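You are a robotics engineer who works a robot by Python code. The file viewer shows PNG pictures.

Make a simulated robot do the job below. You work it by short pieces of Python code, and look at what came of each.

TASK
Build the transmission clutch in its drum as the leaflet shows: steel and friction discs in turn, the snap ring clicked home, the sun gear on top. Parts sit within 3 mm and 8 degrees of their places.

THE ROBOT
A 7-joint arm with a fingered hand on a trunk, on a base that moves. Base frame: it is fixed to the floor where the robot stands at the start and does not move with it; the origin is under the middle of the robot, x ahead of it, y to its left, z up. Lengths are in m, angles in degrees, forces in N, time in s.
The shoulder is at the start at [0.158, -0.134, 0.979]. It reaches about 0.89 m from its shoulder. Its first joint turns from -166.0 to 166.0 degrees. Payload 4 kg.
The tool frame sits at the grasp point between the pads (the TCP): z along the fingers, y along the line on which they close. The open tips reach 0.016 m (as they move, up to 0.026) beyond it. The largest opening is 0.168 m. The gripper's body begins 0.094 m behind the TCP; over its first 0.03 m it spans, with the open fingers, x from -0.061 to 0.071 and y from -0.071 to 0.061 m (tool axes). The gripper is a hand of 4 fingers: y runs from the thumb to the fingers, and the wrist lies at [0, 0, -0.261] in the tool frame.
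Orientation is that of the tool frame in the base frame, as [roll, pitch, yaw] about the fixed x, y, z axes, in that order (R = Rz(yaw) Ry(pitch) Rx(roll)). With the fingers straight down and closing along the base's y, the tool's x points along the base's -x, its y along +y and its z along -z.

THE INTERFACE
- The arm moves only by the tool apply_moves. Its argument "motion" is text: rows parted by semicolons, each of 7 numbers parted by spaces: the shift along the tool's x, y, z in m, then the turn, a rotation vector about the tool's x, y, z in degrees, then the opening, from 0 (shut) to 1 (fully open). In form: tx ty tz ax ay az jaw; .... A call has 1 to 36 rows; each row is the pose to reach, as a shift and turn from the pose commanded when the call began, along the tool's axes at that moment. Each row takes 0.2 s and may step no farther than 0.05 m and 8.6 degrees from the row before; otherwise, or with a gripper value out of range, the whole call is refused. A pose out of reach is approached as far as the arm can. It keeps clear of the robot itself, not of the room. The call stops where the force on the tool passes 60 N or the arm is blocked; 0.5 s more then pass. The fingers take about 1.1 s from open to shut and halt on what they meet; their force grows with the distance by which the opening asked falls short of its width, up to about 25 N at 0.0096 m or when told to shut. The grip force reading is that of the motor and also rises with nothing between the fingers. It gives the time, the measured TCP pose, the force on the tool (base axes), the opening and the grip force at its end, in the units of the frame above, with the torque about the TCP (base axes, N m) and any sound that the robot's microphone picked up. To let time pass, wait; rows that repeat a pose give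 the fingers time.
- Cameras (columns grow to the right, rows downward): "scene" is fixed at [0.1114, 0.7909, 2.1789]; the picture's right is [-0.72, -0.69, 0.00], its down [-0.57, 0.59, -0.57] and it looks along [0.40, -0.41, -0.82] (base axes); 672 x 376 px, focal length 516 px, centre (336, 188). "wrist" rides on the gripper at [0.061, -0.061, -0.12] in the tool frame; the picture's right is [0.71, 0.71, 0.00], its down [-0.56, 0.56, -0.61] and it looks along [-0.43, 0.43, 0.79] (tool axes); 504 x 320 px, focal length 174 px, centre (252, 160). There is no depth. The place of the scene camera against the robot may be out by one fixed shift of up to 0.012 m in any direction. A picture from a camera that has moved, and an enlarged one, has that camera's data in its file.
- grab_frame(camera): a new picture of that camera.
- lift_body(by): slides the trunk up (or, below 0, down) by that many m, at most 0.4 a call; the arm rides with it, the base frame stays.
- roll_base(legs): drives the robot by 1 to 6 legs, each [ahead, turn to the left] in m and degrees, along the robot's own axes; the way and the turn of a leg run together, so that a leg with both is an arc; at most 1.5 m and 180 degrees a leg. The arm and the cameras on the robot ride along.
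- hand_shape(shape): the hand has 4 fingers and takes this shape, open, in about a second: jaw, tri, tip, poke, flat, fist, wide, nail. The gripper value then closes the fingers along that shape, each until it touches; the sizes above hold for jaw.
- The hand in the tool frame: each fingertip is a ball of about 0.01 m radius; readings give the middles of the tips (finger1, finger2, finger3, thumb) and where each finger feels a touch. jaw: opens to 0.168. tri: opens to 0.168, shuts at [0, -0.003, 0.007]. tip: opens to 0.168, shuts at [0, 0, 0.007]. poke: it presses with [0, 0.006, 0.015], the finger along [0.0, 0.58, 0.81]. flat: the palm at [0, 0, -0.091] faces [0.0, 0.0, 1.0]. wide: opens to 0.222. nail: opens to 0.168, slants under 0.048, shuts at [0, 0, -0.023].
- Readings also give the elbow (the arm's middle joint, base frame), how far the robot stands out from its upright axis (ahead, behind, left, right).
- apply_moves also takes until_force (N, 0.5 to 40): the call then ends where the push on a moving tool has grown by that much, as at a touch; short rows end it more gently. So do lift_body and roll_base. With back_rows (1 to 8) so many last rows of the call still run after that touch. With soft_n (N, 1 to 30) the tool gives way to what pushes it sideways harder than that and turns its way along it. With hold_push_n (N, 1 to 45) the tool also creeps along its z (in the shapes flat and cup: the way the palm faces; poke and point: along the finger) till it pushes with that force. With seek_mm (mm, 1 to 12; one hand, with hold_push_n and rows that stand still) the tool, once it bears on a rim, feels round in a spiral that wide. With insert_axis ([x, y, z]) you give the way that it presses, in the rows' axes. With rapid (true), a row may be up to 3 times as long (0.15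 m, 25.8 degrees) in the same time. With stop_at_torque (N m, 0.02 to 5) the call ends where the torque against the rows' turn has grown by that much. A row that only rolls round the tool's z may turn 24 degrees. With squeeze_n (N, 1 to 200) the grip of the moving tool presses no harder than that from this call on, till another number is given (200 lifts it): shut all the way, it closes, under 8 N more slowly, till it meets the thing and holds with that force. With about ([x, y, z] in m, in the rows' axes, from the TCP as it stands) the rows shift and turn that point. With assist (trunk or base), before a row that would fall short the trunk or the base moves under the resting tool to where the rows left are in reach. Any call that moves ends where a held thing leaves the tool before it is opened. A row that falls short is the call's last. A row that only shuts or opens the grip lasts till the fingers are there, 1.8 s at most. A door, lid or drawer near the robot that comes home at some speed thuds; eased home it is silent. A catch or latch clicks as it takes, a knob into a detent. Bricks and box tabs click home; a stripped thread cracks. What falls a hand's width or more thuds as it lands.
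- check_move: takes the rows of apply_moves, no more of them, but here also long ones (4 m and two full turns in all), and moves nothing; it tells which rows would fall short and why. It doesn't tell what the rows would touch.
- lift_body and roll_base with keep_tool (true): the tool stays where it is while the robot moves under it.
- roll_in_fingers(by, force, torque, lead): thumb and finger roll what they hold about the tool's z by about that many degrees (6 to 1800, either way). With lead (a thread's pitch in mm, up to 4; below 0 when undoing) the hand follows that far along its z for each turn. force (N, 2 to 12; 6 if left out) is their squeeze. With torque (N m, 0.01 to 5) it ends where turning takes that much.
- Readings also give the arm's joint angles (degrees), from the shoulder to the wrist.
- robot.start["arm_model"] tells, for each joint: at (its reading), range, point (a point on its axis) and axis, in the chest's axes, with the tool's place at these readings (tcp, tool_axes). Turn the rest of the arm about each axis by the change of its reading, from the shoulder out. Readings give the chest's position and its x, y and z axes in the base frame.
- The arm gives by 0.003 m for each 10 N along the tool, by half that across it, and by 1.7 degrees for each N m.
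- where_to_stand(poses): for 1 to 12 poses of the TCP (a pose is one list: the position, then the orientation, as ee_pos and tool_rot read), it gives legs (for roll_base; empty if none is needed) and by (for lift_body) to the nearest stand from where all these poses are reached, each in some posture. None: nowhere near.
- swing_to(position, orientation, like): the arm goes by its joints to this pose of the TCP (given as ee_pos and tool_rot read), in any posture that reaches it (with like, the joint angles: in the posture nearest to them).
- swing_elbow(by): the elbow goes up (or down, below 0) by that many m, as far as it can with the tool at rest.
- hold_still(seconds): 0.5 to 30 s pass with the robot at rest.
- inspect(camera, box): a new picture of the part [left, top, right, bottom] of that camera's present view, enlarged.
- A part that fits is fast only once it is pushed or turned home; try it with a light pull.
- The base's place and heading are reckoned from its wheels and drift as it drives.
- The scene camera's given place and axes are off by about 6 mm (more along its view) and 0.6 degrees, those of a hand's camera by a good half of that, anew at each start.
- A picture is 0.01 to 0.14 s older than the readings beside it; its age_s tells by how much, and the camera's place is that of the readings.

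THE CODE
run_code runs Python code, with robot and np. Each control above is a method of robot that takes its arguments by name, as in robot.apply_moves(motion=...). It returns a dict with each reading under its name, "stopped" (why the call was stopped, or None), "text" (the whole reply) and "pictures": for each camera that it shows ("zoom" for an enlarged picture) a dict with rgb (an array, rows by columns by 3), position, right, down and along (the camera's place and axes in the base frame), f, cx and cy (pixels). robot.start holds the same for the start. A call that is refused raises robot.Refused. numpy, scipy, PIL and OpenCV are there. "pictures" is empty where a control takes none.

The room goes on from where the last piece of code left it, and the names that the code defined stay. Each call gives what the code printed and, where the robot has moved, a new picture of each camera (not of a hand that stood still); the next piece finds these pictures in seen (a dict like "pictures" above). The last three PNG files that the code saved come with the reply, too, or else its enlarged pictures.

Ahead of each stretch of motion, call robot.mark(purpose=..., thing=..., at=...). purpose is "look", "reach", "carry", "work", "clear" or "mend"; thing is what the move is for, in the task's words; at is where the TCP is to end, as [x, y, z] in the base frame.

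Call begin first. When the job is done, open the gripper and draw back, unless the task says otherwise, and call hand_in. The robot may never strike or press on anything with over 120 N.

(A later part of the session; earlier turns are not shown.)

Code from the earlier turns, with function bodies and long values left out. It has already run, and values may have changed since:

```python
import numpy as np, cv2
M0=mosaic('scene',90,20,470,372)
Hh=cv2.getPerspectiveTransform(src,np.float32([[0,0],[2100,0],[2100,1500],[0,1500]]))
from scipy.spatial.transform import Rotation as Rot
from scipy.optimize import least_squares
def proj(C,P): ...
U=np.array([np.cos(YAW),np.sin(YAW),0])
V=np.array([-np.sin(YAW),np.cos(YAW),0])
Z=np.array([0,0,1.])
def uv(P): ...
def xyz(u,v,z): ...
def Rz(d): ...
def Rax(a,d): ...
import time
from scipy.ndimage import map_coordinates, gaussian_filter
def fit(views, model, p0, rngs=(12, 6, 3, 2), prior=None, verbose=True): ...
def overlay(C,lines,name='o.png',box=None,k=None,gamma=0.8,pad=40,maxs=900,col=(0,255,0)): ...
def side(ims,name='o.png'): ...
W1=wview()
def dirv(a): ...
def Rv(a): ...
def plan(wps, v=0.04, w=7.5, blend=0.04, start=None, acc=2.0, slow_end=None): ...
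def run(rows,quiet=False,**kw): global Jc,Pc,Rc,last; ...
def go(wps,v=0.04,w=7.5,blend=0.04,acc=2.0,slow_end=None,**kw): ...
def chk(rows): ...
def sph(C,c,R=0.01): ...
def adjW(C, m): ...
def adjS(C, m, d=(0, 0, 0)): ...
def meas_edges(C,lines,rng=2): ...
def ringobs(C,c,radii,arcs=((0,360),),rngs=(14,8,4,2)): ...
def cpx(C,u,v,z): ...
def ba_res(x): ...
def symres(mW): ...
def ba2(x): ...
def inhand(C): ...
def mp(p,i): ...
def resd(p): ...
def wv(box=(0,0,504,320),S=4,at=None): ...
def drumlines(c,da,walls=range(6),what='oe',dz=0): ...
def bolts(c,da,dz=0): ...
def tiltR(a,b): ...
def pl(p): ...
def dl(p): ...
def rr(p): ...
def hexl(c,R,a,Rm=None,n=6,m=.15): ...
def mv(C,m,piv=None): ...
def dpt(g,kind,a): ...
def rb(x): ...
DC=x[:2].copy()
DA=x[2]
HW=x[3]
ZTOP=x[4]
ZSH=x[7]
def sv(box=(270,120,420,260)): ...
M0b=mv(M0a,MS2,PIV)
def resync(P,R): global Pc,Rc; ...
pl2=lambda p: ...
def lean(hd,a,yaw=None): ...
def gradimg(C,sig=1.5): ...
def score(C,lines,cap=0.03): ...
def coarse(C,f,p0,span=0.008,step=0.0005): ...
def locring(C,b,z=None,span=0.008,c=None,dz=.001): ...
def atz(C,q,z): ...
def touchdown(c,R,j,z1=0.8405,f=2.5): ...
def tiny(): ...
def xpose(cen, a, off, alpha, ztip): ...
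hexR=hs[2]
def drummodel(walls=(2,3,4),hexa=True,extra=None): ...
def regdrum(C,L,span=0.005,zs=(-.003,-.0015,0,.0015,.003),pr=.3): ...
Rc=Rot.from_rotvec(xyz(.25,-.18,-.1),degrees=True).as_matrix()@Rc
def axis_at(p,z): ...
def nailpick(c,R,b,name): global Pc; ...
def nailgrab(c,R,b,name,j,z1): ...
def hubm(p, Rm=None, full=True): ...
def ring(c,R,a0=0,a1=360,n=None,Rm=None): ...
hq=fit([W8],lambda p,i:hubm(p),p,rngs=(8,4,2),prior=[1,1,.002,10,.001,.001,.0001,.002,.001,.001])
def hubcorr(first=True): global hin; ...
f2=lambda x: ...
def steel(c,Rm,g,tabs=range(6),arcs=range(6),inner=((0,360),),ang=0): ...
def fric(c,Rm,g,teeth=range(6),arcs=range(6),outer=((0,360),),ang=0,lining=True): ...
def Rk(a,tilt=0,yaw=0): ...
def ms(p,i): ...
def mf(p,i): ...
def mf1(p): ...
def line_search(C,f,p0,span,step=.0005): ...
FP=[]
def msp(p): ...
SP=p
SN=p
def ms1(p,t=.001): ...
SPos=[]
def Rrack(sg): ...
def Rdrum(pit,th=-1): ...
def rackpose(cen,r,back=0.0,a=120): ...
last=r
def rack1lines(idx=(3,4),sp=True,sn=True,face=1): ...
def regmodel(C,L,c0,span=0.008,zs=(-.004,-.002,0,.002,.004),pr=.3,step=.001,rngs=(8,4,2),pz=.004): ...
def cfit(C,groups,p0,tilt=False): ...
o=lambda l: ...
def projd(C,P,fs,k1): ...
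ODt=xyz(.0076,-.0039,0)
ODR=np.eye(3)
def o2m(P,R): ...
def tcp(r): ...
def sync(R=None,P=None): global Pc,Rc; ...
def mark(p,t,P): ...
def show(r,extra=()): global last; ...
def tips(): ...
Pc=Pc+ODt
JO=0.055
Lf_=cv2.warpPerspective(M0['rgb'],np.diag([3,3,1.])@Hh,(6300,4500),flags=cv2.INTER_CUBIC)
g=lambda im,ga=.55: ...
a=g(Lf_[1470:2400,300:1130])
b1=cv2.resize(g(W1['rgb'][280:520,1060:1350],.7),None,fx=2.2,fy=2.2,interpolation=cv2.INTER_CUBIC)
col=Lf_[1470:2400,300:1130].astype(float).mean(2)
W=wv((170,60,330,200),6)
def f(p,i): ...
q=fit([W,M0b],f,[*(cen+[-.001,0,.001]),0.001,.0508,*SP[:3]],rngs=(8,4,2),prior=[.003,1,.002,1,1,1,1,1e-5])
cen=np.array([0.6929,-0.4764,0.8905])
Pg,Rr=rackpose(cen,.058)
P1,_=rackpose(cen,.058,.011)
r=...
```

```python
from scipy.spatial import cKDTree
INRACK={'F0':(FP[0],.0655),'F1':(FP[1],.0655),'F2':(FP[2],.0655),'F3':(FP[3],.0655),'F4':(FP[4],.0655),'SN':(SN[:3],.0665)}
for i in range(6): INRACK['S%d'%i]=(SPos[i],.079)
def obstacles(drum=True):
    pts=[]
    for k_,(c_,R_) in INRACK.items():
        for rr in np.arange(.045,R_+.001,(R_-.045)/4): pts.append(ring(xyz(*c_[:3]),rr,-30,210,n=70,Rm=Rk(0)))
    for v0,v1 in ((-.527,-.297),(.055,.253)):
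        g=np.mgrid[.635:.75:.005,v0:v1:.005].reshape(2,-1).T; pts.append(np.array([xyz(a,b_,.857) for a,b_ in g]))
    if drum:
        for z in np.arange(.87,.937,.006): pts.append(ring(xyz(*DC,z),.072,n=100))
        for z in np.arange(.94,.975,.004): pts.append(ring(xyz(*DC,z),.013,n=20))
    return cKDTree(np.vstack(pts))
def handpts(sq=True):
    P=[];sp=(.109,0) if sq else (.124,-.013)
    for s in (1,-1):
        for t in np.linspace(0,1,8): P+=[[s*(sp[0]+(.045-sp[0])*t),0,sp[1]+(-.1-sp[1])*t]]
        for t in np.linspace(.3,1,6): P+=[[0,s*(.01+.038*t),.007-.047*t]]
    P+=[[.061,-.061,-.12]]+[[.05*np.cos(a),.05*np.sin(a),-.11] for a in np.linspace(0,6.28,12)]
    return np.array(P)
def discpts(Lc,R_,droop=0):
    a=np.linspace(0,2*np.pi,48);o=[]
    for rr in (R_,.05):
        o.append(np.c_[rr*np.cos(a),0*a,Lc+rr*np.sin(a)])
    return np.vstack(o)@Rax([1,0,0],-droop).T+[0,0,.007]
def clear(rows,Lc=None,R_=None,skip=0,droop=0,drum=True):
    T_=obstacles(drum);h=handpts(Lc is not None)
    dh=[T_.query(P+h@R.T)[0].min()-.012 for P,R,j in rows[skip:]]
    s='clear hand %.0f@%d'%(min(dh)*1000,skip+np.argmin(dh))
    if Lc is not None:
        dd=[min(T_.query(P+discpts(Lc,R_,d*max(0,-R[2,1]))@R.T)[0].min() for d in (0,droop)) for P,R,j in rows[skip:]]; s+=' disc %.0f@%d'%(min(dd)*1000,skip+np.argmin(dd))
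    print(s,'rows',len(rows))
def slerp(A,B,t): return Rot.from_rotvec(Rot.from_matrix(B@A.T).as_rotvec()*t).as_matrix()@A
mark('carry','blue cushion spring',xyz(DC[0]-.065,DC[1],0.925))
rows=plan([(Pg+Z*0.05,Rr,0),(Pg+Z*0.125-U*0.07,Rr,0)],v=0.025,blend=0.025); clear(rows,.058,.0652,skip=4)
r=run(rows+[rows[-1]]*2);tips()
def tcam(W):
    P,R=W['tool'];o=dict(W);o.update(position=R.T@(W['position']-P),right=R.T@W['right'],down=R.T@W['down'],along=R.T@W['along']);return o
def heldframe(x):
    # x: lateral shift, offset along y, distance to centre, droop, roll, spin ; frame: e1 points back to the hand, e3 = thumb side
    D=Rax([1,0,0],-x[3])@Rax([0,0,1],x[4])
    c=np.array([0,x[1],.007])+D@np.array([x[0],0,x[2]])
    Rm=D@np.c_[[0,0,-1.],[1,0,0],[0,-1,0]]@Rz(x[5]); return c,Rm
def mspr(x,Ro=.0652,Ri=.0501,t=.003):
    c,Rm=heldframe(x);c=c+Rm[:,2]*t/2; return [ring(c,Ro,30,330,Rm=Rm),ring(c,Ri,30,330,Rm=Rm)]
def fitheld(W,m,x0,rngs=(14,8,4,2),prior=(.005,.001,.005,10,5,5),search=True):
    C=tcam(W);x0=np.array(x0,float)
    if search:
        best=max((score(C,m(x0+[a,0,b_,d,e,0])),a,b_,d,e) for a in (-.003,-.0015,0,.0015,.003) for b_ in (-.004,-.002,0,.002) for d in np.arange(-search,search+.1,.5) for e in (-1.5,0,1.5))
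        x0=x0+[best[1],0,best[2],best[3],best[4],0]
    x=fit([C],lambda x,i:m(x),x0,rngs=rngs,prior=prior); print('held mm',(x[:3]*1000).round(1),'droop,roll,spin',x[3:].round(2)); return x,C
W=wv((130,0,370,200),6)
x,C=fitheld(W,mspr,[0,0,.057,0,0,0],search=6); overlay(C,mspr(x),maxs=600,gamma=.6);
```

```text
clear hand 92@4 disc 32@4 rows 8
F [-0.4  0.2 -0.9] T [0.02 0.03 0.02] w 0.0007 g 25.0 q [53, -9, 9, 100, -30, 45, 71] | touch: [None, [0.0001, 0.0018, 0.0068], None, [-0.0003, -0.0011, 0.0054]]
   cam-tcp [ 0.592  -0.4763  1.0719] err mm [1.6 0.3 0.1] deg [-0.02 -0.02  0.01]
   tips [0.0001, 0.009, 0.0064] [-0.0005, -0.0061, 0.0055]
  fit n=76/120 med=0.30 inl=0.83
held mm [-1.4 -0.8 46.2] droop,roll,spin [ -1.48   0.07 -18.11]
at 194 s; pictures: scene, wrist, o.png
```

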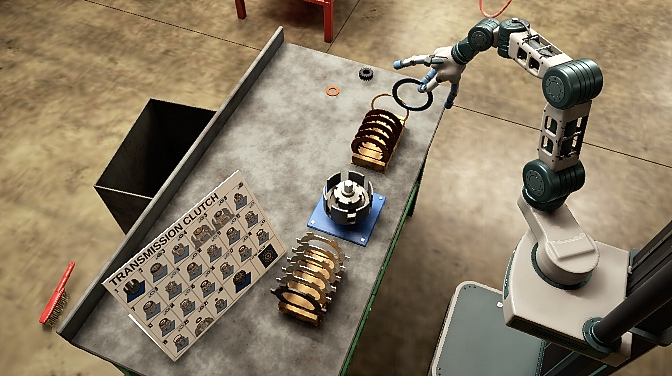

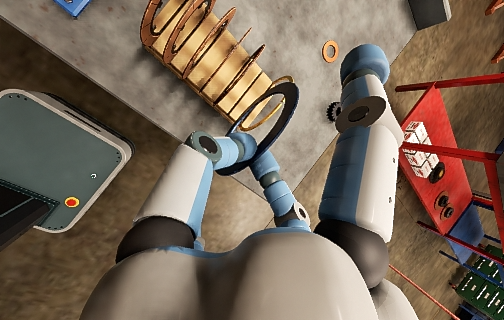

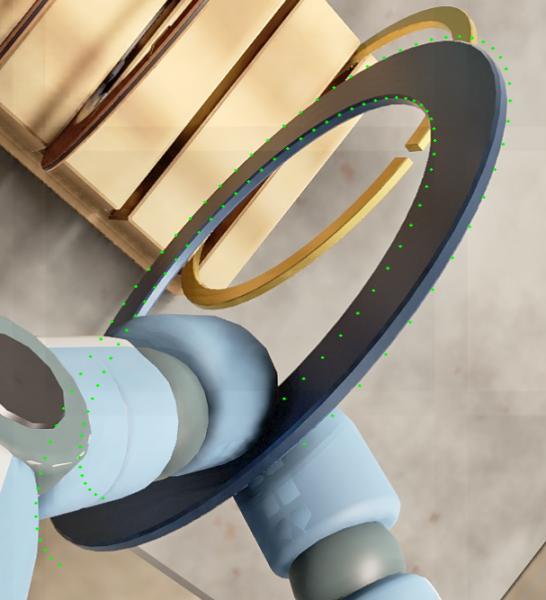

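```python
from scipy.optimize import differential_evolution
def o_arc(R,a0,a1,sg,step=4):
    a=np.radians(np.linspace(a0,a1,max(3,int((a1-a0)/step))));e=np.c_[np.cos(a),np.sin(a)];return np.c_[R*e,sg*e]
def o_seg(a,b,nrm,n=5,m=.18):
    t=np.linspace(m,1-m,n)[:,None];return np.c_[np.array(a)*(1-t)+np.array(b)*t,np.tile(nrm,(n,1))]
def o_ring(Ro,Ri): return np.vstack([o_arc(Ro,0,357,1,3),o_arc(Ri,0,357,-1,3)])
def o_steel(g):
    Ro,Ri,w,Rt=g;L=[o_arc(Ri,0,356,-1)]
    for i in range(6):
        a=np.radians(60*i);e=np.array([np.cos(a),np.sin(a)]);t=np.array([-e[1],e[0]]);r0=np.sqrt(Ro**2-w*w)
        L+=[o_seg(e*r0+s*t*w,e*Rt+s*t*w,s*t,8) for s in(1,-1)]+[o_seg(e*Rt+t*w,e*Rt-t*w,e,8),o_arc(Ro,60*i+12,60*i+48,1,3)]
    return np.vstack(L)
def o_fric(g):
    Ro,Ri,w,Rt=g[:4];L=[o_arc(Ro,0,357,1,3)]
    for i in range(6):
        a=np.radians(60*i);e=np.array([np.cos(a),np.sin(a)]);t=np.array([-e[1],e[0]])
        L+=[o_seg(e*Ri+s*t*w,e*Rt+s*t*w,s*t,6,.2) for s in(1,-1)]+[o_seg(e*Rt+t*w,e*Rt-t*w,-e,6,.2),o_arc(Ri,60*i+8,60*i+52,-1,4)]
    return np.vstack(L)
def silh(C,c,Rm,O,t,tin=None):
    P=c+O[:,:2]@Rm[:,:2].T;N=O[:,2:4]@Rm[:,:2].T;d=C['position']-P
    s=np.sign(d@Rm[:,2])*np.clip(-(N*d).sum(1)/np.linalg.norm(d,axis=1)*50,-1,1)
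    tt=t if tin is None else np.where(np.hypot(O[:,0],O[:,1])<.046,tin,t)
    P=P+np.outer(s*tt/2,Rm[:,2]);T_=np.cross(Rm[:,2],N)
    p=proj(C,P);q=proj(C,P+T_*1e-4)-p;n=np.c_[-q[:,1],q[:,0]];return P,p,n/(np.linalg.norm(n,axis=1)[:,None]+1e-12)
def segdist(A,B,P0,P1):
    # distances between the segments A->B[i] and P0->P1 (sampled)
    S_=P0+np.outer(np.linspace(0,1,10),P1-P0);D=B-A;L2=(D*D).sum(1)
    t=np.clip(((S_-A)@D.T)/L2,0,1);return np.linalg.norm(A+t[...,None]*D[None]-S_[:,None,:],axis=2).min(0)
def handcaps(P,R,ft):
    caps=[]
    for i,(tp,d) in enumerate(zip(ft,[(1,0),(0,1),(-1,0),(0,-1)])):
        d=np.r_[d,0.];tp=np.array(tp);r_=tp@d;base=d*.048+[0,0,-.098]
        if r_<.07:
            sg=np.radians(42-(r_-.01)*400);kn=tp+.056*(d*np.sin(sg)-Z*np.cos(sg))
        else: kn=(tp+base)/2+d*.004
        caps+=[(P+R@(tp+d*.001),P+R@kn,.0135),(P+R@kn,P+R@base,.014)]
    return caps
def visible(C,P,caps,shaft=False):
    ok=np.ones(len(P),bool)
    for a,b_,r_ in caps: ok&=segdist(C['position'],P,a,b_)>r_
    p=proj(C,P);H,W_=C['rgb'].shape[:2];return ok&(p[:,0]>8)&(p[:,0]<W_-8)&(p[:,1]>8)&(p[:,1]<H-8)
def edge_at(C,p,n,rng):
    if 'sm' not in C: C['sm']=gaussian_filter((C['rgb']/255.)**0.7,(1,1,0)).astype(np.float32)
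    s=np.arange(-rng-1,rng+1.01,0.5); X=p[:,None,:]+s[None,:,None]*n[:,None,:]
    pr=np.stack([map_coordinates(C['sm'][...,c],[X[...,1]-0.5,X[...,0]-0.5],order=1,mode='nearest') for c in range(3)],-1)
    g=np.linalg.norm(np.gradient(pr,axis=1),axis=2); gw=g*np.exp(-0.5*(s/rng)**2)
    i=np.argmax(gw[:,1:-1],1)+1; a=np.arange(len(p)); d=g[a,i-1]-2*g[a,i]+g[a,i+1]
    off=np.clip(0.5*(g[a,i-1]-g[a,i+1])/np.where(np.abs(d)<1e-9,1,d),-1,1)
    return p+(s[i]+off*0.5)[:,None]*n,np.clip(g[a,i]/0.025,0,1)*(g[a,i]>0.005)
def dfit(views,posef,Of,x0,span,caps,t,tin=None,prior=None,rngs=(5,3,2),de=True,verbose=True,masks=None):
    # posef(x,i)->(c,Rm) in the frame of view i ; Of(x)-> outline
    x0=np.array(x0,float);span=np.array(span,float);x=x0.copy()
    def vis(x):
        o=[]
        for i,C in enumerate(views):
            P=silh(C,*posef(x,i),Of(x),t,tin)[0];m=visible(C,P,caps[i])
            if masks and masks[i] is not None: m&=masks[i](P)
            o.append(m)
        return o
    ms_=vis(x)
    if de:
        for C in views:
            if 'g3' not in C: C['g3']=[np.stack(gradimg(C,s_),-1).astype(np.float32) for s_ in ((2.0,) if C['f']<2000 else (1.2,))][0]
        fr=span>0
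        def cost(y_):
            xx=x0.copy();xx[fr]=y_;tot=0
            for i,C in enumerate(views):
                _,p,n=silh(C,*posef(xx,i),Of(xx)[ms_[i]],t,tin);H,W_=C['rgb'].shape[:2]
                g=C['g3'][np.clip(p[:,1].astype(int),0,H-1),np.clip(p[:,0].astype(int),0,W_-1)]
                tot+=np.minimum(.06,np.linalg.norm((g*n[:,None,:]).sum(2),axis=1)).mean()
            return -tot
        s=differential_evolution(cost,list(zip((x0-span)[fr],(x0+span)[fr])),popsize=18,maxiter=70,tol=1e-4,seed=1,polish=False,x0=x0[fr],recombination=.9);x[fr]=s.x
    pr=np.where(span>0,span,1e-6) if prior is None else np.array(prior)
    for rg in rngs:
        ms_=vis(x);E=[]
        for i,C in enumerate(views):
            _,p,n=silh(C,*posef(x,i),Of(x)[ms_[i]],t,tin);E.append((*edge_at(C,p,n,rg),n))
        def res(xx):
            return np.concatenate([((silh(C,*posef(xx,i),Of(xx)[ms_[i]],t,tin)[1]-E[i][0])*E[i][2]).sum(1)*E[i][1] for i,C in enumerate(views)]+[(xx-x0)/pr])
        s=least_squares(res,x,loss='cauchy',f_scale=max(.7,rg/4),x_scale='jac');x=s.x
    k0=0;txt=''
    for e in E:
        f=np.abs(s.fun[k0:k0+len(e[1])])[e[1]>.2];k0+=len(e[1]);txt+=' n=%d/%d med=%.2f inl=%.2f;'%(len(f),len(e[1]),np.median(f),(f<1.2).mean())
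    if verbose: print('  dfit'+txt)
    return x,[[silh(C,*posef(x,i),Of(x)[ms_[i]],t,tin)[0]] for i,C in enumerate(views)]
OSP=o_ring(.0652,.0501)
C=tcam(W);caps=handcaps(np.zeros(3),np.eye(3),last['fingertips'])
t0=time.time()
x,L=dfit([C],lambda x,i:heldframe(x),lambda x:OSP,[0,0,.057,0,0,0],[.012,.002,.008,10,6,0],[caps],.003);print(x[:3]*1000,x[3:],time.time()-t0)
overlay(C,L[0],maxs=600,gamma=.6);
```

```text
dfit n=157/157 med=0.60 inl=0.62;
[-3.2481  1.1772 56.4865] [-1.0486  0.4441 -0.    ] 19.469945669174194
at 194 s; pictures: o.png
```

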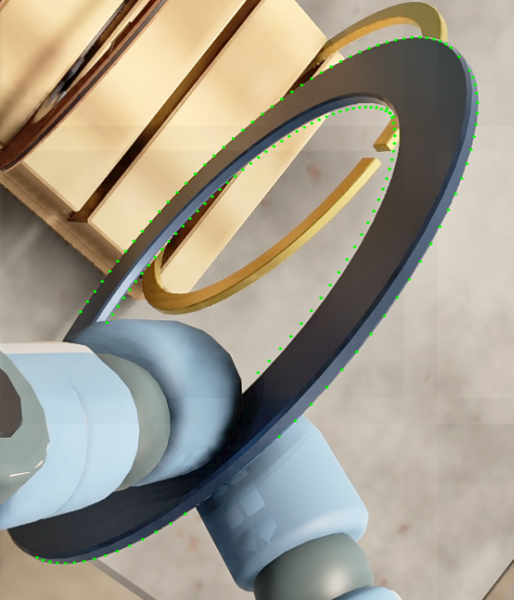

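```python
def Rz(d):
    c_,s_=np.cos(np.radians(d)),np.sin(np.radians(d));return np.array([[c_,-s_,0],[s_,c_,0],[0,0,1.]])
def Rx(d):
    c_,s_=np.cos(np.radians(d)),np.sin(np.radians(d));return np.array([[1.,0,0],[0,c_,-s_],[0,s_,c_]])
HB=np.c_[[0,0,-1.],[1,0,0],[0,-1,0]]
print(np.linalg.det(HB))
def heldframe(x):
    D=Rx(-x[3])@Rz(x[4]); return np.array([0,x[1],.007])+D@np.array([x[0],0,x[2]]),D@HB@Rz(x[5])
xh=x.copy()
Rd=Rdrum(3); Ph=xyz(DC[0]-.064,DC[1]-.003,1.008)
rows=plan([(xyz(0.60,-0.30,1.055),slerp(Rr,Rd,.55),0),(Ph,Rd,0)],v=0.035,w=6.5,blend=0.1); clear(rows,.0565,.0652,droop=15); chk(rows)
r=run(rows+[rows[-1]]*2);tips()
W=wv((100,0,400,240),5);S=sv()
C=tcam(W);caps=handcaps(np.zeros(3),np.eye(3),last['fingertips'])
x,L=dfit([C],lambda x,i:heldframe(x),lambda x:OSP,[xh[0],xh[1],xh[2],8,0,0],[.008,.001,.004,12,5,0],[caps],.003);print(x[:3]*1000,x[3:])
side([overlay(C,L[0]+[(l-Pc)@Rc for l in drummodel(range(6))],None,box=[300,100,1200,1100],k=.8,gamma=.6),S['rgb'][80:800,150:850]])
```

```text
1.0
clear hand 30@17 disc 3@14 rows 18
check: every row is in reach
F [ 0.2  0.2 -1.2] T [-0.04  0.05 -0.02] w 0.0004 g 24.5 q [-70, 121, 46, 132, -85, -38, 95] | touch: [None, [0.0002, 0.0008, 0.0062], None, [0.0, -0.0015, 0.0054]]
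   cam-tcp [ 0.626  -0.1196  1.0072] err mm [-1.3  0.5 -0.8] deg [ 0.33 -0.03  0.22]
   tips [0.0011, 0.0078, 0.0047] [-0.0001, -0.0078, 0.0056]
  dfit n=153/153 med=0.50 inl=0.73;
[-1.9934 -0.2632 56.6832] [11.1892 -0.0213  0.    ]
at 201 s; pictures: scene, wrist, o.png
```

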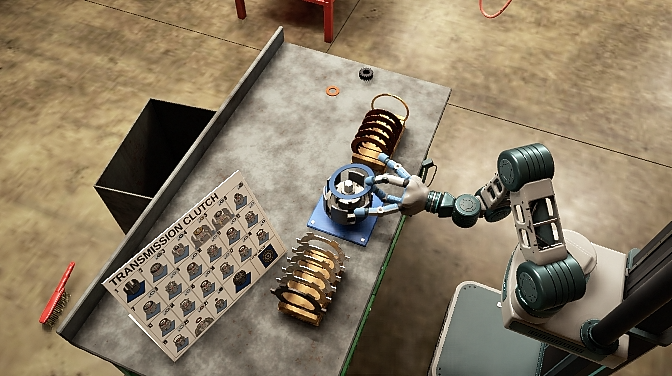

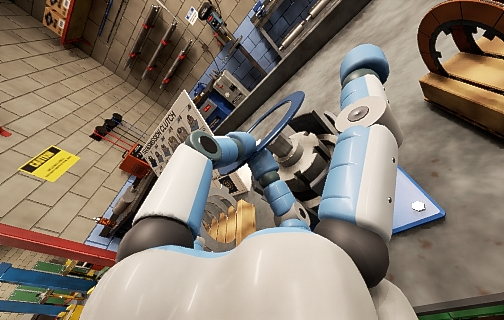

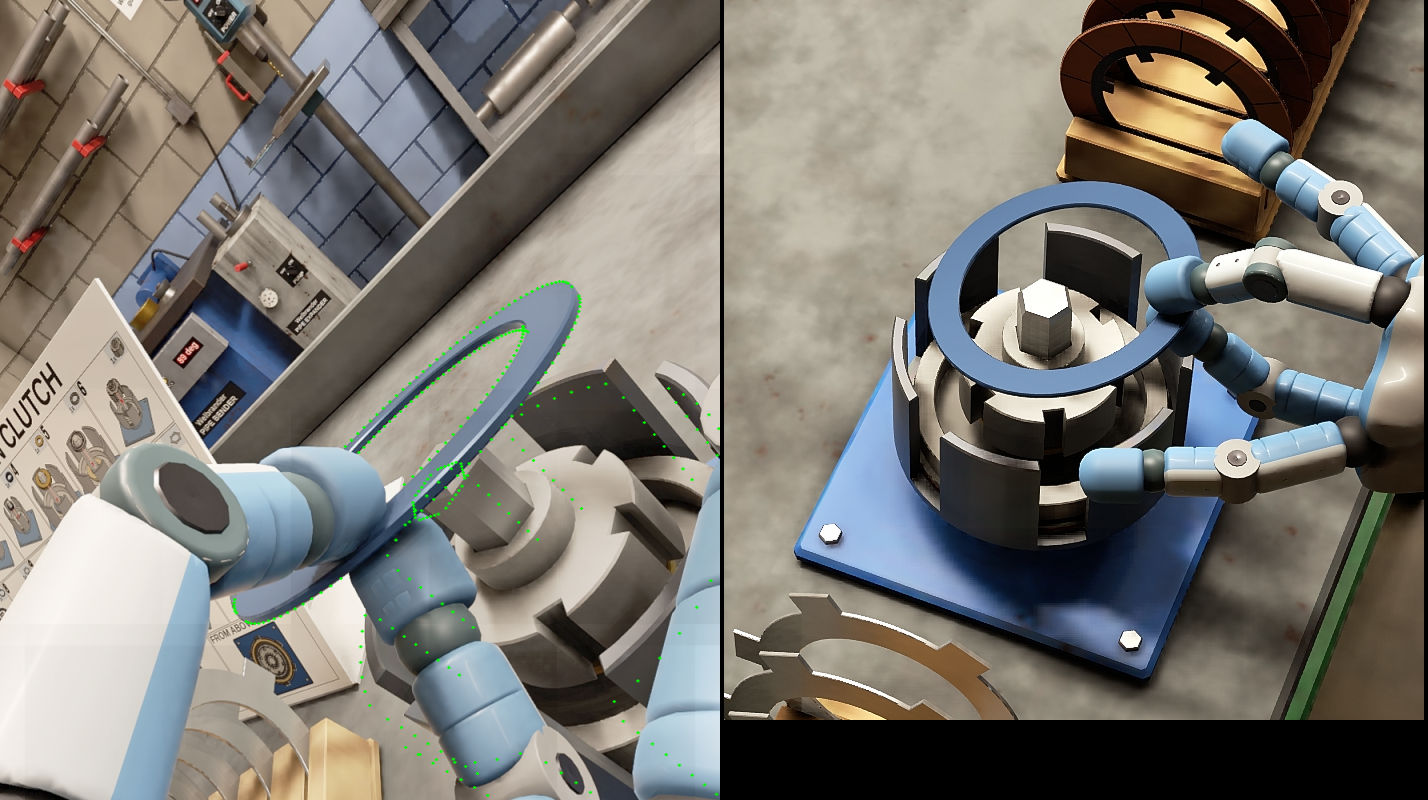

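```python
HUBZ=.9411; HUBG=np.r_[hq[4:]]
def occl_static(cam,P,stack=0.89):
    # rays from P to the camera: blocked by walls, hub, boss, shaft or the pack?
    t=np.linspace(.002,.12,80);d=cam-P;d/=np.linalg.norm(d,axis=1)[:,None];Q=P[:,None,:]+t[None,:,None]*d[:,None,:]-xyz(*DC,0)
    r=np.hypot(Q[...,0],Q[...,1]);a=(np.degrees(np.arctan2(Q@V,Q@U))-DA)%60;z=Q[...,2];e=.0007
    B=((r>.068+e)&(r<.073-e)&(z<ZTOP-e)&(a>HW+.5)&(a<60-HW-.5))|((r<.0335)&(z<HUBZ-.0143-e))|((r<.0405-e)&(z<HUBZ-.0143-e)&(a>9)&(a<51))|((r<.02-e)&(z<HUBZ-e))|((r<.0117-e)&(z<ZSH-e))|((r<.066)&(z<stack))
    return B.any(1)
def static_lines():
    L=drumlines(DC,DA,range(6),'oe')+hexl(xyz(*DC,ZSH),hexR,DA)+hubm(np.r_[DC,HUBZ,DA,HUBG])[6:]
    for a in (135,225): L+=hexl(xyz(*DC,.8294)+dirv(DA+a)*.1139,.0055,DA,n=3)
    P=np.vstack(L);T_=np.vstack([np.gradient(l,axis=0) for l in L]);return P,T_/np.linalg.norm(T_,axis=1)[:,None]
SPT,STT=static_lines()
def posecorr(P,R,m):
    D=Rot.from_rotvec(xyz(*m[3:6]),degrees=True).as_matrix();return P+xyz(*m[:3]),D@R
def pn(C,P,T_):
    p=proj(C,P);q=proj(C,P+T_*1e-4)-p;n=np.c_[-q[:,1],q[:,0]];return p,n/(np.linalg.norm(n,axis=1)[:,None]+1e-12)
def joint(W,S,O,t,xh,m0=np.zeros(6),Rout=.066,Rin=.04,stack=.89,rngs=(6,4,2,2),tin=None,pm=(.01,.01,.003,.3,.3,1.),scale=True):
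    C=tcam(W);ft=last['fingertips'];capT=handcaps(np.zeros(3),np.eye(3),ft);x=np.r_[xh,m0,1.,0];x0=x.copy()
    pr=np.r_[.005,.002,.005,10,5,3,np.array(pm)/2,.003 if scale else 1e-6,1e-6]
    def geo(x):
        P,R=posecorr(Pc,Rc,x[6:12]);c,Rm=heldframe(x);Os=O*[x[12],x[12],1,1];return P,R,c,Rm,Os
    for rg in rngs:
        P,R,c,Rm,Os=geo(x);cw=P+R@c;Rw=R@Rm;capW=handcaps(P,R,ft);camw=P+R@C['position']
        a=silh(C,c,Rm,Os,t,tin)[0];m1=visible(C,a,capT)&~occl_static(camw,P+a@R.T,stack)
        a=silh(S,cw,Rw,Os,t,tin)[0];m2=visible(S,a,capW)&~occl_static(S['position'],a,stack)
        a=(SPT-P)@R;m3=visible(C,a,capT)&~occl_static(camw,SPT,stack)
        d=C['position']-a;k_=((c-a)@Rm[:,2])/(d@Rm[:,2]);h=np.linalg.norm(a+k_[:,None]*d-c,axis=1);m3&=~((k_>0)&(k_<1)&(h>Rin-.005)&(h<Rout+.006))
        def pred(x):
            P,R,c,Rm,Os=geo(x)
            return [silh(C,c,Rm,Os[m1],t,tin)[1:],silh(S,P+R@c,R@Rm,Os[m2],t,tin)[1:],pn(C,(SPT[m3]-P)@R,STT[m3]@R)]
        E=[(*edge_at(K,p,n,rg*k_),n) for K,(p,n),k_ in zip((C,S,C),pred(x),(1,.75,1.3))]
        def res(xx): return np.concatenate([((p-e[0])*e[2]).sum(1)*e[1]*w_ for (p,n),e,w_ in zip(pred(xx),E,(.6,1.5,.6))]+[(xx-x0)/pr])
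        s=least_squares(res,x,loss='cauchy',f_scale=max(.8,rg/4),x_scale='jac');x=s.x
    k0=0;txt=''
    for e,w_ in zip(E,(.6,1.5,.6)):
        f=np.abs(s.fun[k0:k0+len(e[1])])[e[1]>.2]/w_;k0+=len(e[1]);txt+=' n=%d med=%.2f inl=%.2f;'%(len(f),np.median(f) if len(f) else -1,(f<1.2).mean() if len(f) else 0)
    P,R,c,Rm,Os=geo(x);cw=P+R@c;Rw=R@Rm
    print('  joint'+txt,'scale %.4f'%x[12]);print('  held',(x[:3]*1000).round(1),x[3:6].round(2),'| pose err',(x[6:9]*1000).round(1),x[9:12].round(2))
    e1=uv(Rw[:,0]);e2=uv(Rw[:,1]);yaw=np.degrees(np.arctan2(e2[0],-e2[1]))-DA
    print('  disc centre rel mm',((uv(cw)[:2]-DC)*1000).round(1),'z %.4f'%cw[2],'tilt %.1f roll %.1f yaw %.2f'%(np.degrees(np.arcsin(e1[2])),np.degrees(np.arcsin(e2[2])),yaw))
    i1=overlay(C,[silh(C,c,Rm,Os[m1][::2],t,tin)[0],(SPT[m3]-P)@R],None,box=[int(v) for v in np.r_[proj(C,c)+[-330,-330],proj(C,c)+[400,380]].clip(0,min(C['rgb'].shape[:2])+250)],k=.7,gamma=.6)
    i2=overlay(S,[silh(S,cw,Rw,Os[m2][::2],t,tin)[0]],None,k=1.35,pad=30,gamma=.7)
    side([i1,i2]);return x,cw,Rw,yaw
capW=handcaps(Pc,Rc,last['fingertips'])
def sceneshift(S,O,t,xh,span=(.012,.012,0,0,0,0)):
    c,Rm=heldframe(xh)
    def pf(m,i): P,R=posecorr(Pc,Rc,m);return P+R@c,R@Rm
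    m,L=dfit([S],pf,lambda x:O,np.zeros(6),span,[handcaps(Pc,Rc,last['fingertips'])],t);print('  scene shift',m[:3]*1000,m[3:]);return m
xh=x.copy(); m=sceneshift(S,OSP,.003,xh)
m[5]=np.degrees(np.arctan2(-(m[0]),.357))
xj,cw,Rw,yaw=joint(W,S,OSP,.003,xh,m,Rin=.05,rngs=(14,10,6,4,2,2))
```

```text
dfit n=213/214 med=0.79 inl=0.71;
  scene shift [-9.1752  6.0672 -0.    ] [ 0.  0. -0.]
  joint n=153 med=0.71 inl=0.66; n=214 med=0.56 inl=0.74; n=128 med=0.97 inl=0.56; scale 1.0000
  held [-1.8 -0.6 55.7] [11.24  0.11  0.33] | pose err [-7.6  3.5 -2.8] [ 0.07 -0.03  1.06]
  disc centre rel mm [-10.6   3.9] z 0.9918 tilt 14.2 roll -0.3 yaw 1.35
at 201 s; pictures: o.png
```

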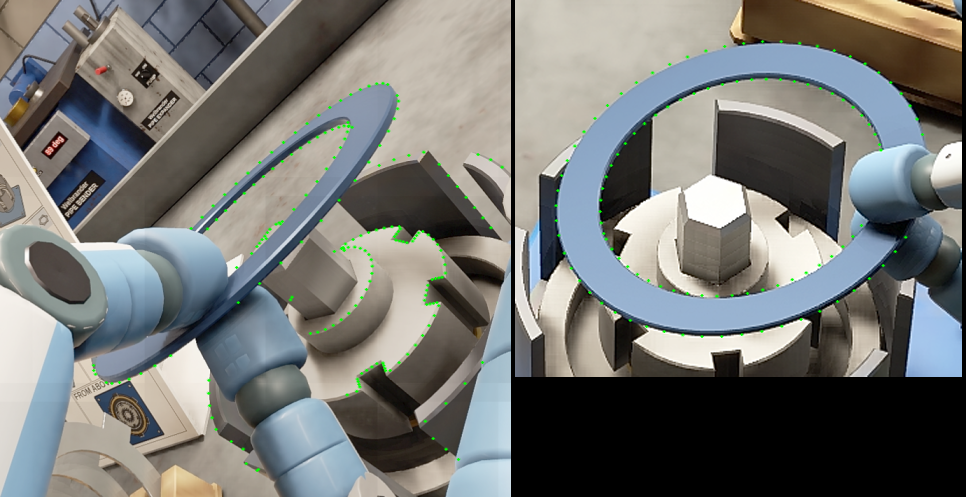

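```python
def adopt(m,yaw=False):
    global Pc,Rc,ODt,ODR
    Pm,_=tcp(last); dP=Pm-Pc
    Pn,Rn=posecorr(Pc,Rc,m)
    Po=ODR.T@(Pc+0.3*dP-ODt)
    if yaw: ODR=Rz(m[5])@ODR
    ODt=Pn-ODR@Po; Pc,Rc=Pn,Rn
def discpose(xh,tilt,zc,du=0,dv=0,yaw=0):
    c,Rm=heldframe(xh); Rw=Rz(DA+yaw)@Rax(V,tilt)@np.c_[-U,-V,Z]; R=Rw@Rm.T
    return xyz(DC[0]+du,DC[1]+dv,zc)-R@c,R
def pitch(R): return -np.degrees(np.arcsin(R[2,2]))
adopt(xj[6:12],True); xh=xj[:6].copy(); xh[5]=0
P1,R1=discpose(xh,14,0.980);P2,R2_=discpose(xh,14,ZTOP+.004+.0652*np.sin(np.radians(14)));P3,R3_=discpose(xh,12.5,.8893+.0652*np.sin(np.radians(12.5)))
print(uv(P2),uv(P3),pitch(R2_))
rows=plan([(P1,R1,0),(P2,R2_,0)],v=0.015,blend=0.01); chk(rows+[(P3,Rdrum(4),0),(P3-U*.03,Rdrum(4),0)])
r=run(rows)
W=wv((100,0,400,240),5);S=sv()
OSP=o_ring(.0652,.051)
xj,cw,Rw,yaw=joint(W,S,OSP,.0025,xh,Rin=.05,rngs=(10,6,4,2,2))
```

```text
[ 0.6302 -0.1193  0.9668] [ 0.6298 -0.1193  0.9151] 2.7558660074638355
check: every row is in reach
F [-1.4  0.6 -1.7] T [-0.01  0.06  0.  ] w 0.0004 g 24.8 q [-82, 127, 57, 117, -79, -44, 102] | touch: [None, [0.0004, 0.0007, 0.0064], None, [0.0003, -0.0015, 0.005]]
   cam-tcp [ 0.6286 -0.1199  0.9659] err mm [-1.5 -0.6 -1. ] deg [-0.15  0.05  0.12]
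  joint n=135 med=0.76 inl=0.73; n=214 med=0.52 inl=0.83; n=102 med=1.89 inl=0.31; scale 0.9990
  held [-2.7 -0.4 56.2] [11.48 -0.23 -1.51] | pose err [ 1.3 -2.2  1.3] [ 1.62 -0.01 -0.35]
  disc centre rel mm [ 1.7 -1.3] z 0.9545 tilt 14.2 roll -0.9 yaw -1.74
at 202 s; pictures: scene, wrist, o.png
```

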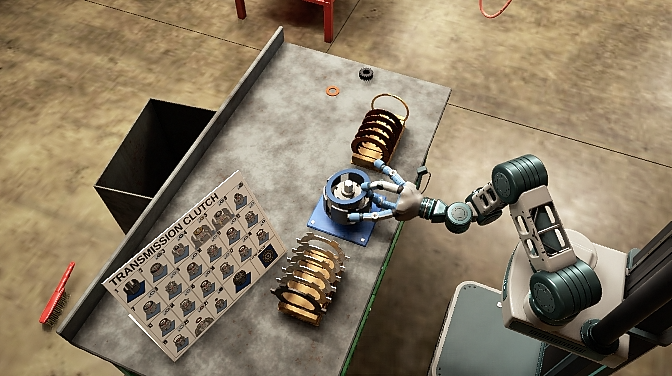

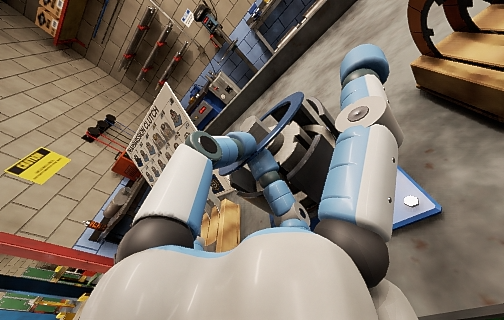

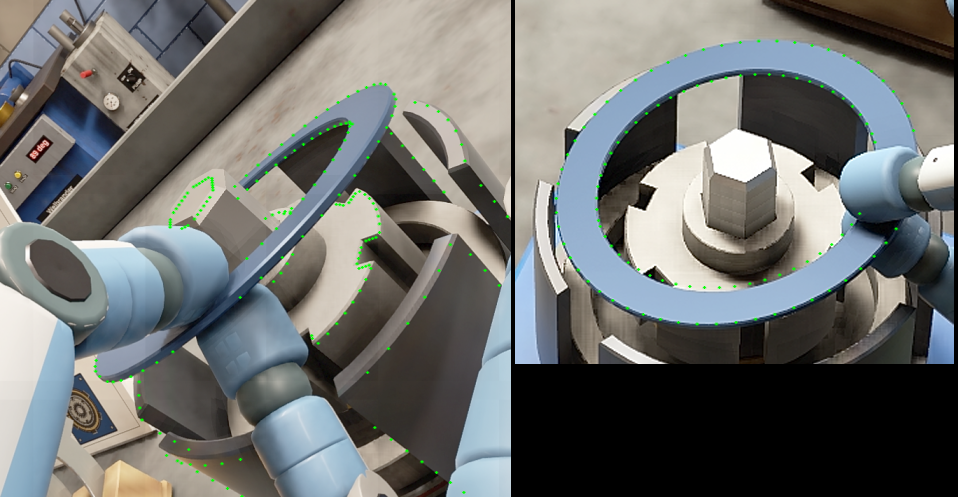

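```python
def drumreg(W,capT,disc=None,stack=.89,span=(.005,.005,.005,0,0,0),m0=np.zeros(6),pm=(.005,.005,.005,.3,.3,.3),verbose=True):
    C=tcam(W);P,R=posecorr(Pc,Rc,m0);camw=P+R@C['position'];a=(SPT-P)@R
    m3=visible(C,a,capT)&~occl_static(camw,SPT,stack)
    if disc is not None:
        c,Rm,Rin,Rout=disc;d=C['position']-a;k_=((c-a)@Rm[:,2])/(d@Rm[:,2]);h=np.linalg.norm(a+k_[:,None]*d-c,axis=1);m3&=~((k_>0)&(k_<1)&(h>Rin-.005)&(h<Rout+.006))
    X,T_=SPT[m3],STT[m3];g3=np.stack(gradimg(C,1.5),-1);H,W_=C['rgb'].shape[:2]
    def pr(m): P,R=posecorr(Pc,Rc,m);return pn(C,(X-P)@R,T_@R)
    def sc(m):
        p,n=pr(m);g=g3[np.clip(p[:,1].astype(int),0,H-1),np.clip(p[:,0].astype(int),0,W_-1)];return -np.minimum(.025,np.linalg.norm((g*n[:,None,:]).sum(2),axis=1)).mean()
    span=np.array(span);fr=span>0
    def cost(y_): m=m0.copy();m[fr]+=y_;return sc(m)
    s=differential_evolution(cost,list(zip(-span[fr],span[fr])),popsize=25,maxiter=50,seed=0,polish=False,tol=1e-4);m=m0.copy();m[fr]+=s.x
    for rg in (4,3,2):
        p,n=pr(m);e,w=edge_at(C,p,n,rg)
        s=least_squares(lambda y_:np.r_[((pr(y_)[0]-e)*n).sum(1)*w*.4,(y_-m0)/np.array(pm)],m,loss='cauchy',f_scale=.6,x_scale='jac');m=s.x
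    f=np.abs(s.fun[:len(w)])[w>.2]/.4
    if verbose: print('  drumreg n=%d med=%.2f inl=%.2f'%(len(f),np.median(f),(f<1.2).mean()),(m[:3]*1000).round(1),m[3:].round(2))
    P,R=posecorr(Pc,Rc,m);return m,(X-P)@R,C
capT=handcaps(np.zeros(3),np.eye(3),last['fingertips'])
m,X,C=drumreg(W,capT,(*heldframe(xh),.05,.066),span=(.006,.006,.006,.8,.8,.8))
overlay(C,[X],box=[450,400,1300,1180],k=1.3,gamma=.55);
```

```text
drumreg n=126 med=0.36 inl=0.76 [ 1.4 -0.3  0.1] [-0.02  0.32 -0.2 ]
at 202 s; pictures: o.png
```

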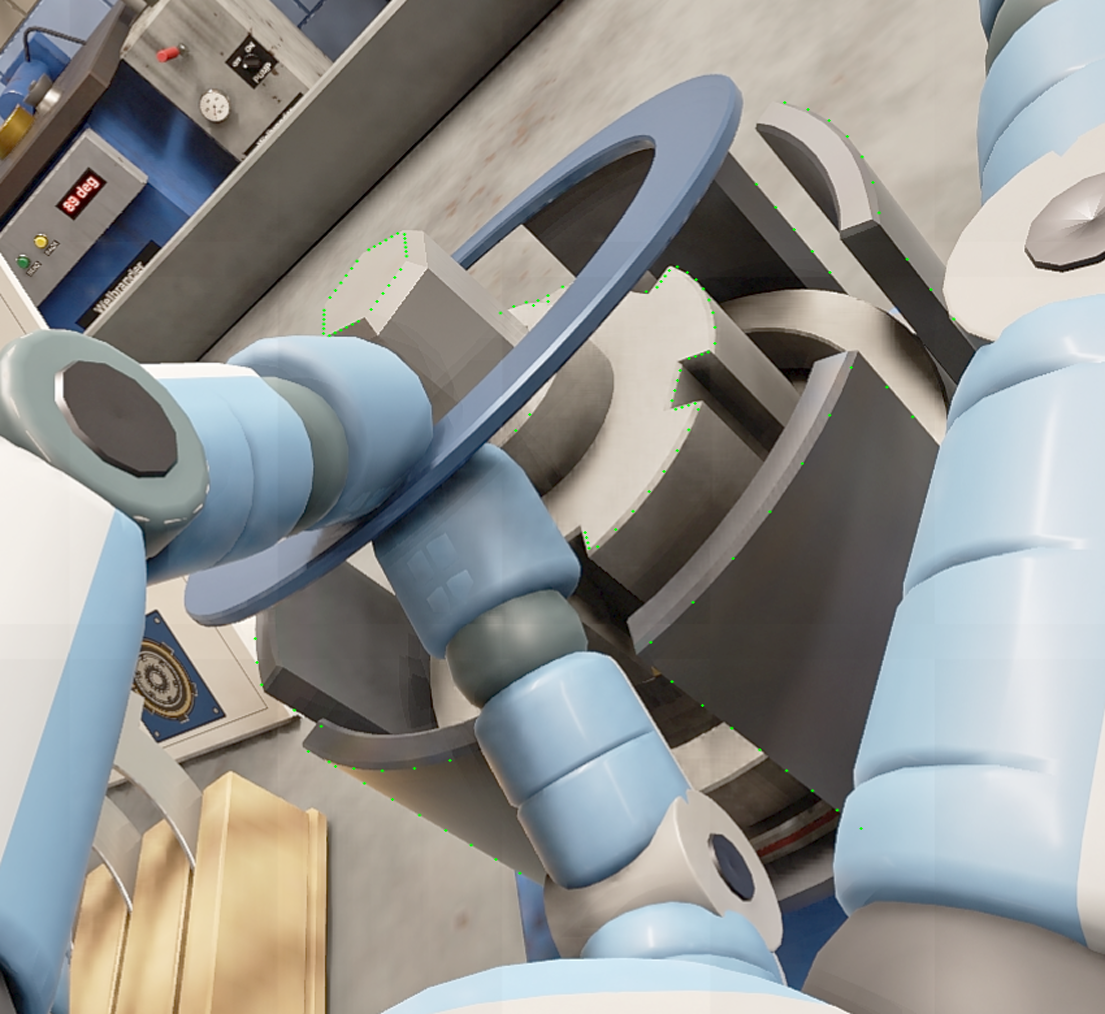

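```python
OSP=o_ring(.0652,.0513)
xj,cw,Rw,yaw=joint(W,S,OSP,.003,xh,m,Rin=.05,rngs=(4,3,2,2),pm=(.004,.004,.002,.2,.2,.2))
```

```text
joint n=130 med=0.52 inl=0.81; n=217 med=0.36 inl=0.82; n=107 med=1.61 inl=0.44; scale 0.9921
  held [-2.4  0.1 57.3] [11.4  -0.35 -1.44] | pose err [-0.1 -1.5  1.2] [ 0.65 -0.52 -0.23]
  disc centre rel mm [ 1.5 -1. ] z 0.9542 tilt 13.6 roll 0.1 yaw -1.52
at 202 s; pictures: o.png
```

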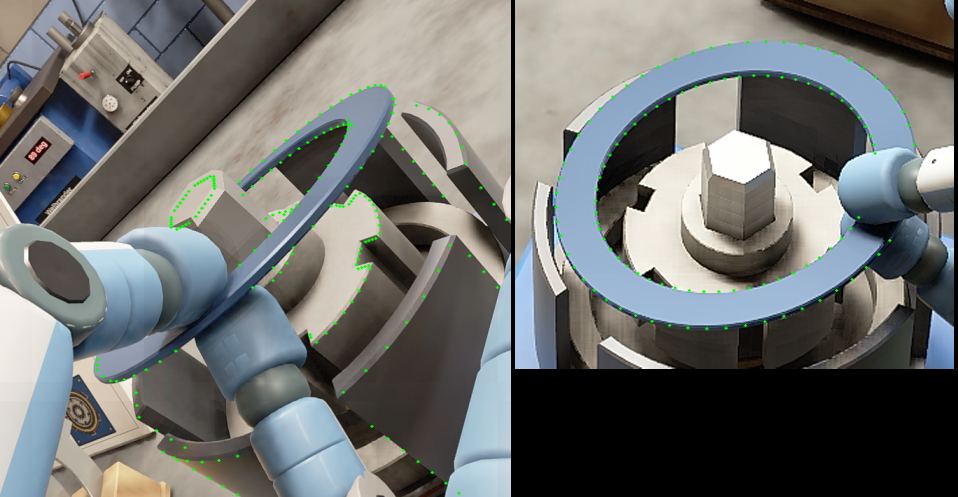

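```python
def stereo(W,S,m,Of,xh,g0,gs,t,de=False,span=(.003,.001,.003,2,2,0),stack=.89,tin=None,rngs=(6,4,2,2),draw=True,X=None):
    C=tcam(W);P,R=posecorr(Pc,Rc,m);ft=last['fingertips'];camw=P+R@C['position']
    def pf(x,i):
        c,Rm=heldframe(x);return (c,Rm) if i==0 else (P+R@c,R@Rm)
    sp=np.r_[span,np.zeros(len(g0))];pr=np.r_[.005,.002,.005,10,5,5 if span[5] else 1e-6,gs]
    x,L=dfit([C,S],pf,lambda x:Of(x[6:]),np.r_[xh,g0],sp,[handcaps(np.zeros(3),np.eye(3),ft),handcaps(P,R,ft)],t,tin=tin,prior=pr,de=de,rngs=rngs,masks=[lambda a:~occl_static(camw,P+a@R.T,stack),lambda a:~occl_static(S['position'],a,stack)])
    cw,Rw=pf(x,1);e1=uv(Rw[:,0]);e2=uv(Rw[:,1]);yaw=np.degrees(np.arctan2(e2[0],-e2[1]))-DA
    print('  held',(x[:3]*1000).round(1),x[3:6].round(2),'dims',(x[6:]*1000).round(2))
    print('  disc centre rel mm',((uv(cw)[:2]-DC)*1000).round(1),'z %.4f'%cw[2],'tilt %.1f roll %.1f yaw %.2f'%(np.degrees(np.arcsin(e1[2])),np.degrees(np.arcsin(e2[2])),yaw))
    if draw:
        c=heldframe(x)[0];b0=proj(C,c);H,W_=C['rgb'].shape[:2]
        side([overlay(C,[L[0][0][::2]]+([X] if X is not None else []),None,box=[int(max(0,b0[0]-330)),int(max(0,b0[1]-300)),int(min(W_,b0[0]+400)),int(min(H,b0[1]+380))],k=.7,gamma=.6),overlay(S,[L[1][0][::2]],None,k=1.35,pad=30,gamma=.7)])
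    return x,cw,Rw,yaw
xs,cw,Rw,yaw=stereo(W,S,m,lambda g:o_ring(*g),xj[:6]*[1,1,1,1,1,0],[.0652,.0513],[.002,.002],.003,X=X)
```

```text
dfit n=103/137 med=0.96 inl=0.58; n=216/216 med=0.48 inl=0.79;
  held [ 0.1 -0.7 56.8] [11.71  0.13  0.  ] dims [64.47 51.07]
  disc centre rel mm [ 2.3 -2.4] z 0.9527 tilt 14.8 roll 0.0 yaw -0.21
at 202 s; pictures: o.png
```

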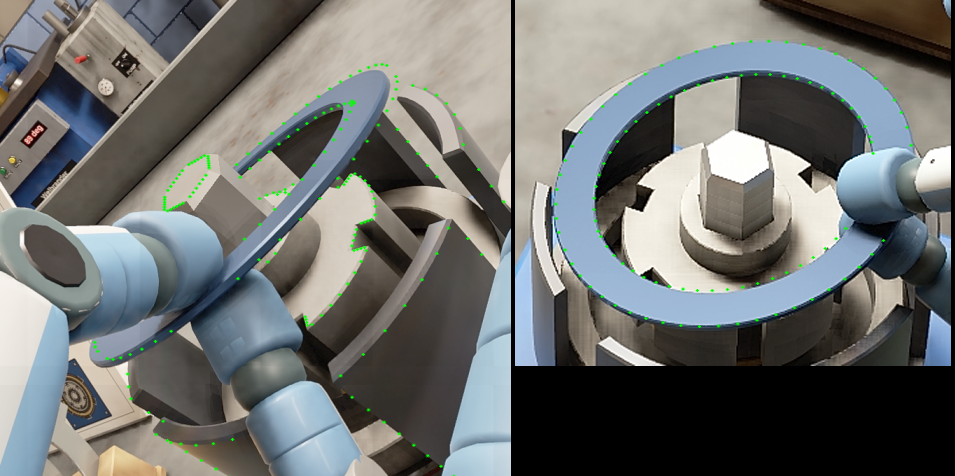

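```python
vis=~occl_static(S['position'],SPT)
x2,L=dfit([tcam(W)],lambda x,i:heldframe(x),lambda x:o_ring(.0647,.0505),xj[:6]*[1,1,1,1,1,0],[.003,.001,.003,2,2,0],[capT],.003,de=False,rngs=(6,4,2));print(x2[:3]*1000,x2[3:])
P,R=posecorr(Pc,Rc,m);c,Rm=heldframe(x2);print(uv(P+R@c)-np.r_[DC,0])
side([overlay(S,[SPT[vis],silh(S,P+R@c,R@Rm,o_ring(.0647,.0505)[::2],.002)[0]],None,box=[280,230,650,640],k=2.4,gamma=.7),overlay(tcam(W),[L[0][0],X],None,box=[550,420,1200,950],k=1.2,gamma=.6)])
```

```text
dfit n=139/152 med=0.31 inl=0.93;
[-2.4987 -0.4463 55.5371] [11.4687 -0.1045  0.    ]
[0.0011 0.0002 0.953 ]
at 202 s; pictures: o.png
```

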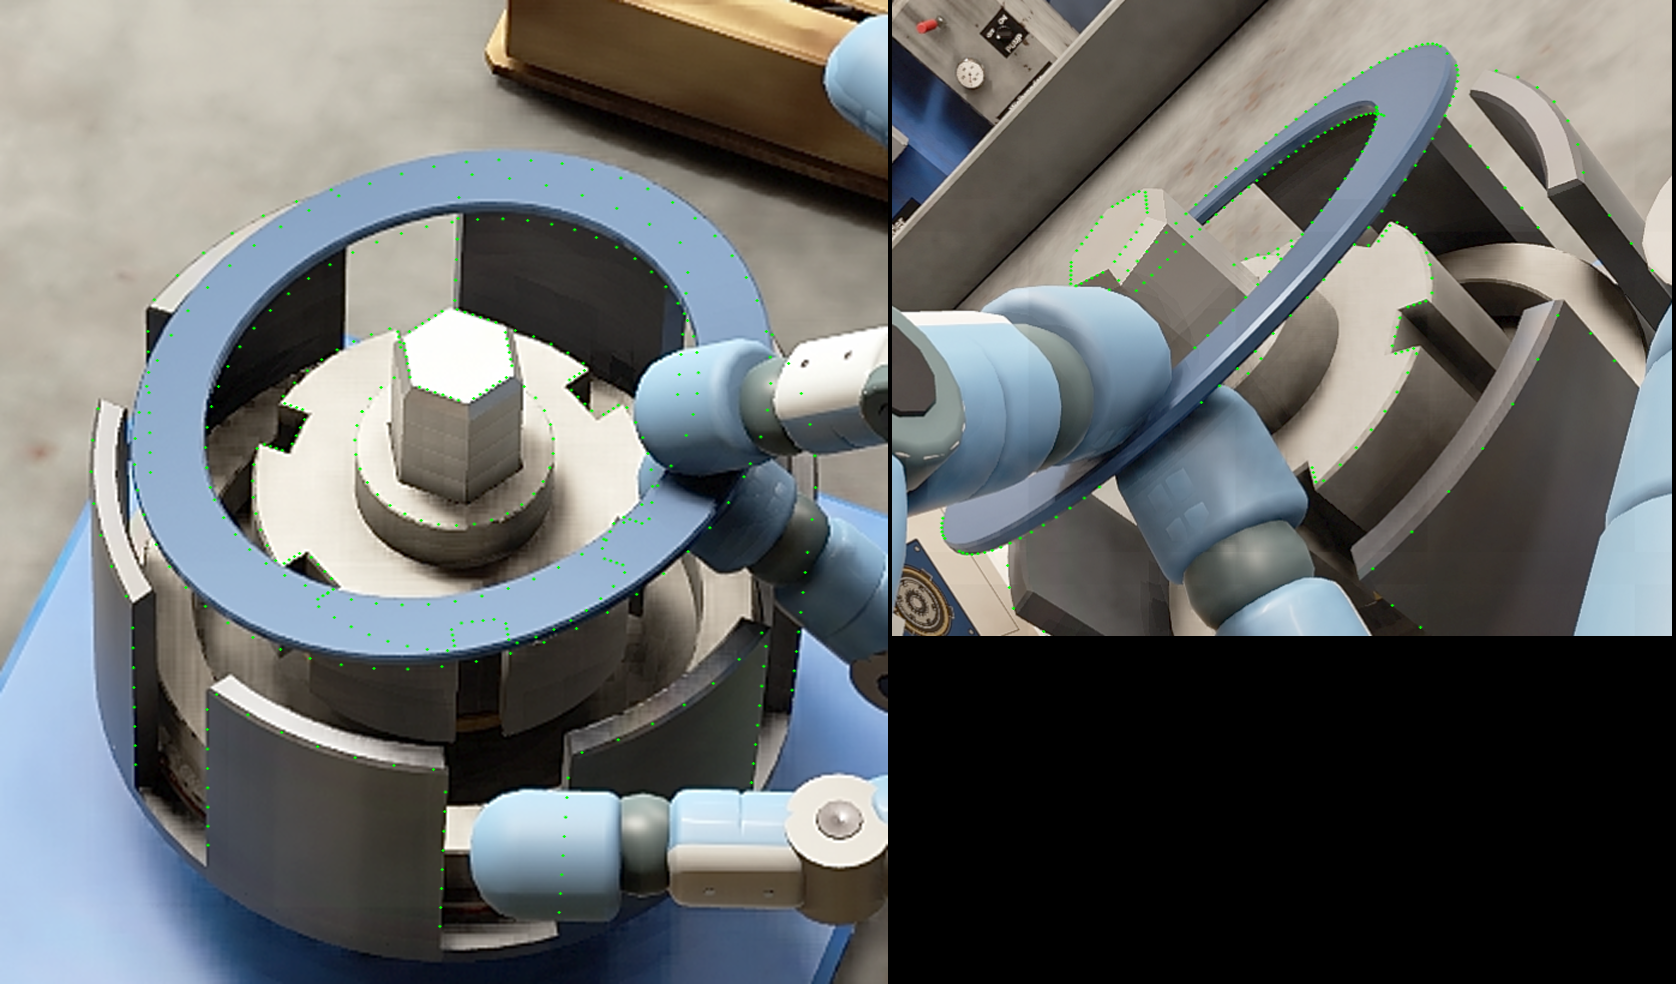

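```python
print([(k_,v_['age_s']) for k_,v_ in last['pictures'].items()])
r=robot.hold_still(seconds=0.5);show(r)
W2_=wv((100,0,400,240),5);S2_=sv()
m2,X,C=drumreg(W2_,capT,(*heldframe(xh),.05,.066),span=(.004,.004,.004,.5,.5,.5))
x2,L=dfit([C],lambda x,i:heldframe(x),lambda x:o_ring(.0647,.0505),x2,[.003,.001,.003,2,2,0],[capT],.003,de=False,rngs=(6,4,2));print(x2[:3]*1000,x2[3:])
P,R=posecorr(Pc,Rc,m2);c,Rm=heldframe(x2);cw=P+R@c;print(uv(cw)-np.r_[DC,0])
for K in (S,S2_):
    q,L=dfit([K],lambda x,i:(cw+xyz(x[0],x[1],0),Rax(U,x[2])@Rax(V,x[3])@R@Rm),lambda x:o_ring(x[4],x[5]),[0,0,0,0,.0647,.0505],[.003,.003,2,2,.001,.001],[handcaps(P,R,last['fingertips'])],.002,de=False,rngs=(6,4,2),masks=[lambda a:~occl_static(S['position'],a)]);print(q[:2]*1000,q[2:])
tiny()
```

```text
[]
F [-0.2  0.2 -1.2] T [-0.    0.05  0.01] w 0.0004 g 24.9 q [-82, 127, 56, 117, -79, -44, 102] | touch: [None, [0.0009, 0.0001, 0.0054], None, [0.0001, -0.0015, 0.005]]
  drumreg n=126 med=0.41 inl=0.78 [ 2.1 -0.5 -0.9] [-0.05  0.49 -0.32]
  dfit n=143/153 med=0.30 inl=0.92;
[-1.7844 -0.4647 55.5664] [11.3522 -0.0234  0.    ]
[ 0.0018 -0.0009  0.952 ]
  dfit n=215/216 med=0.42 inl=0.87;
[ 0.9342 -2.2576] [-0.0561 -0.798   0.0645  0.0515]
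  dfit n=214/214 med=0.44 inl=0.86;
[-0.3321 -1.0566] [ 0.0331 -0.1255  0.0644  0.0514]
at 202 s; pictures: scene, wrist, t.png
```

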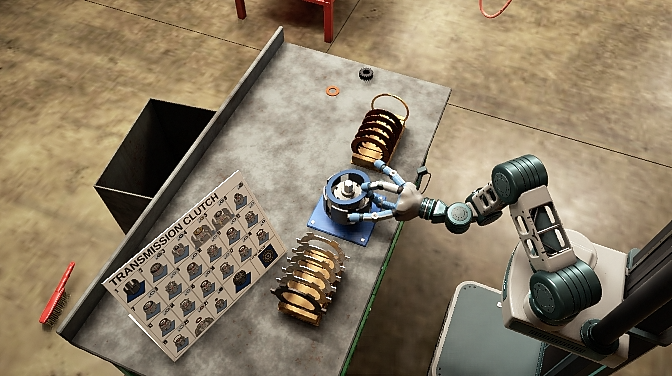

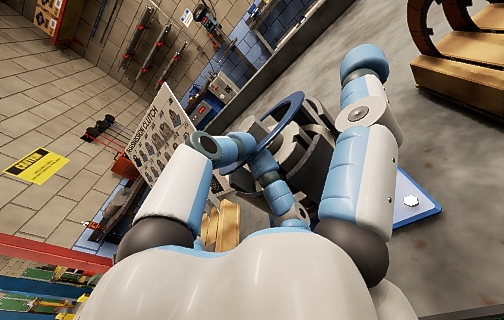

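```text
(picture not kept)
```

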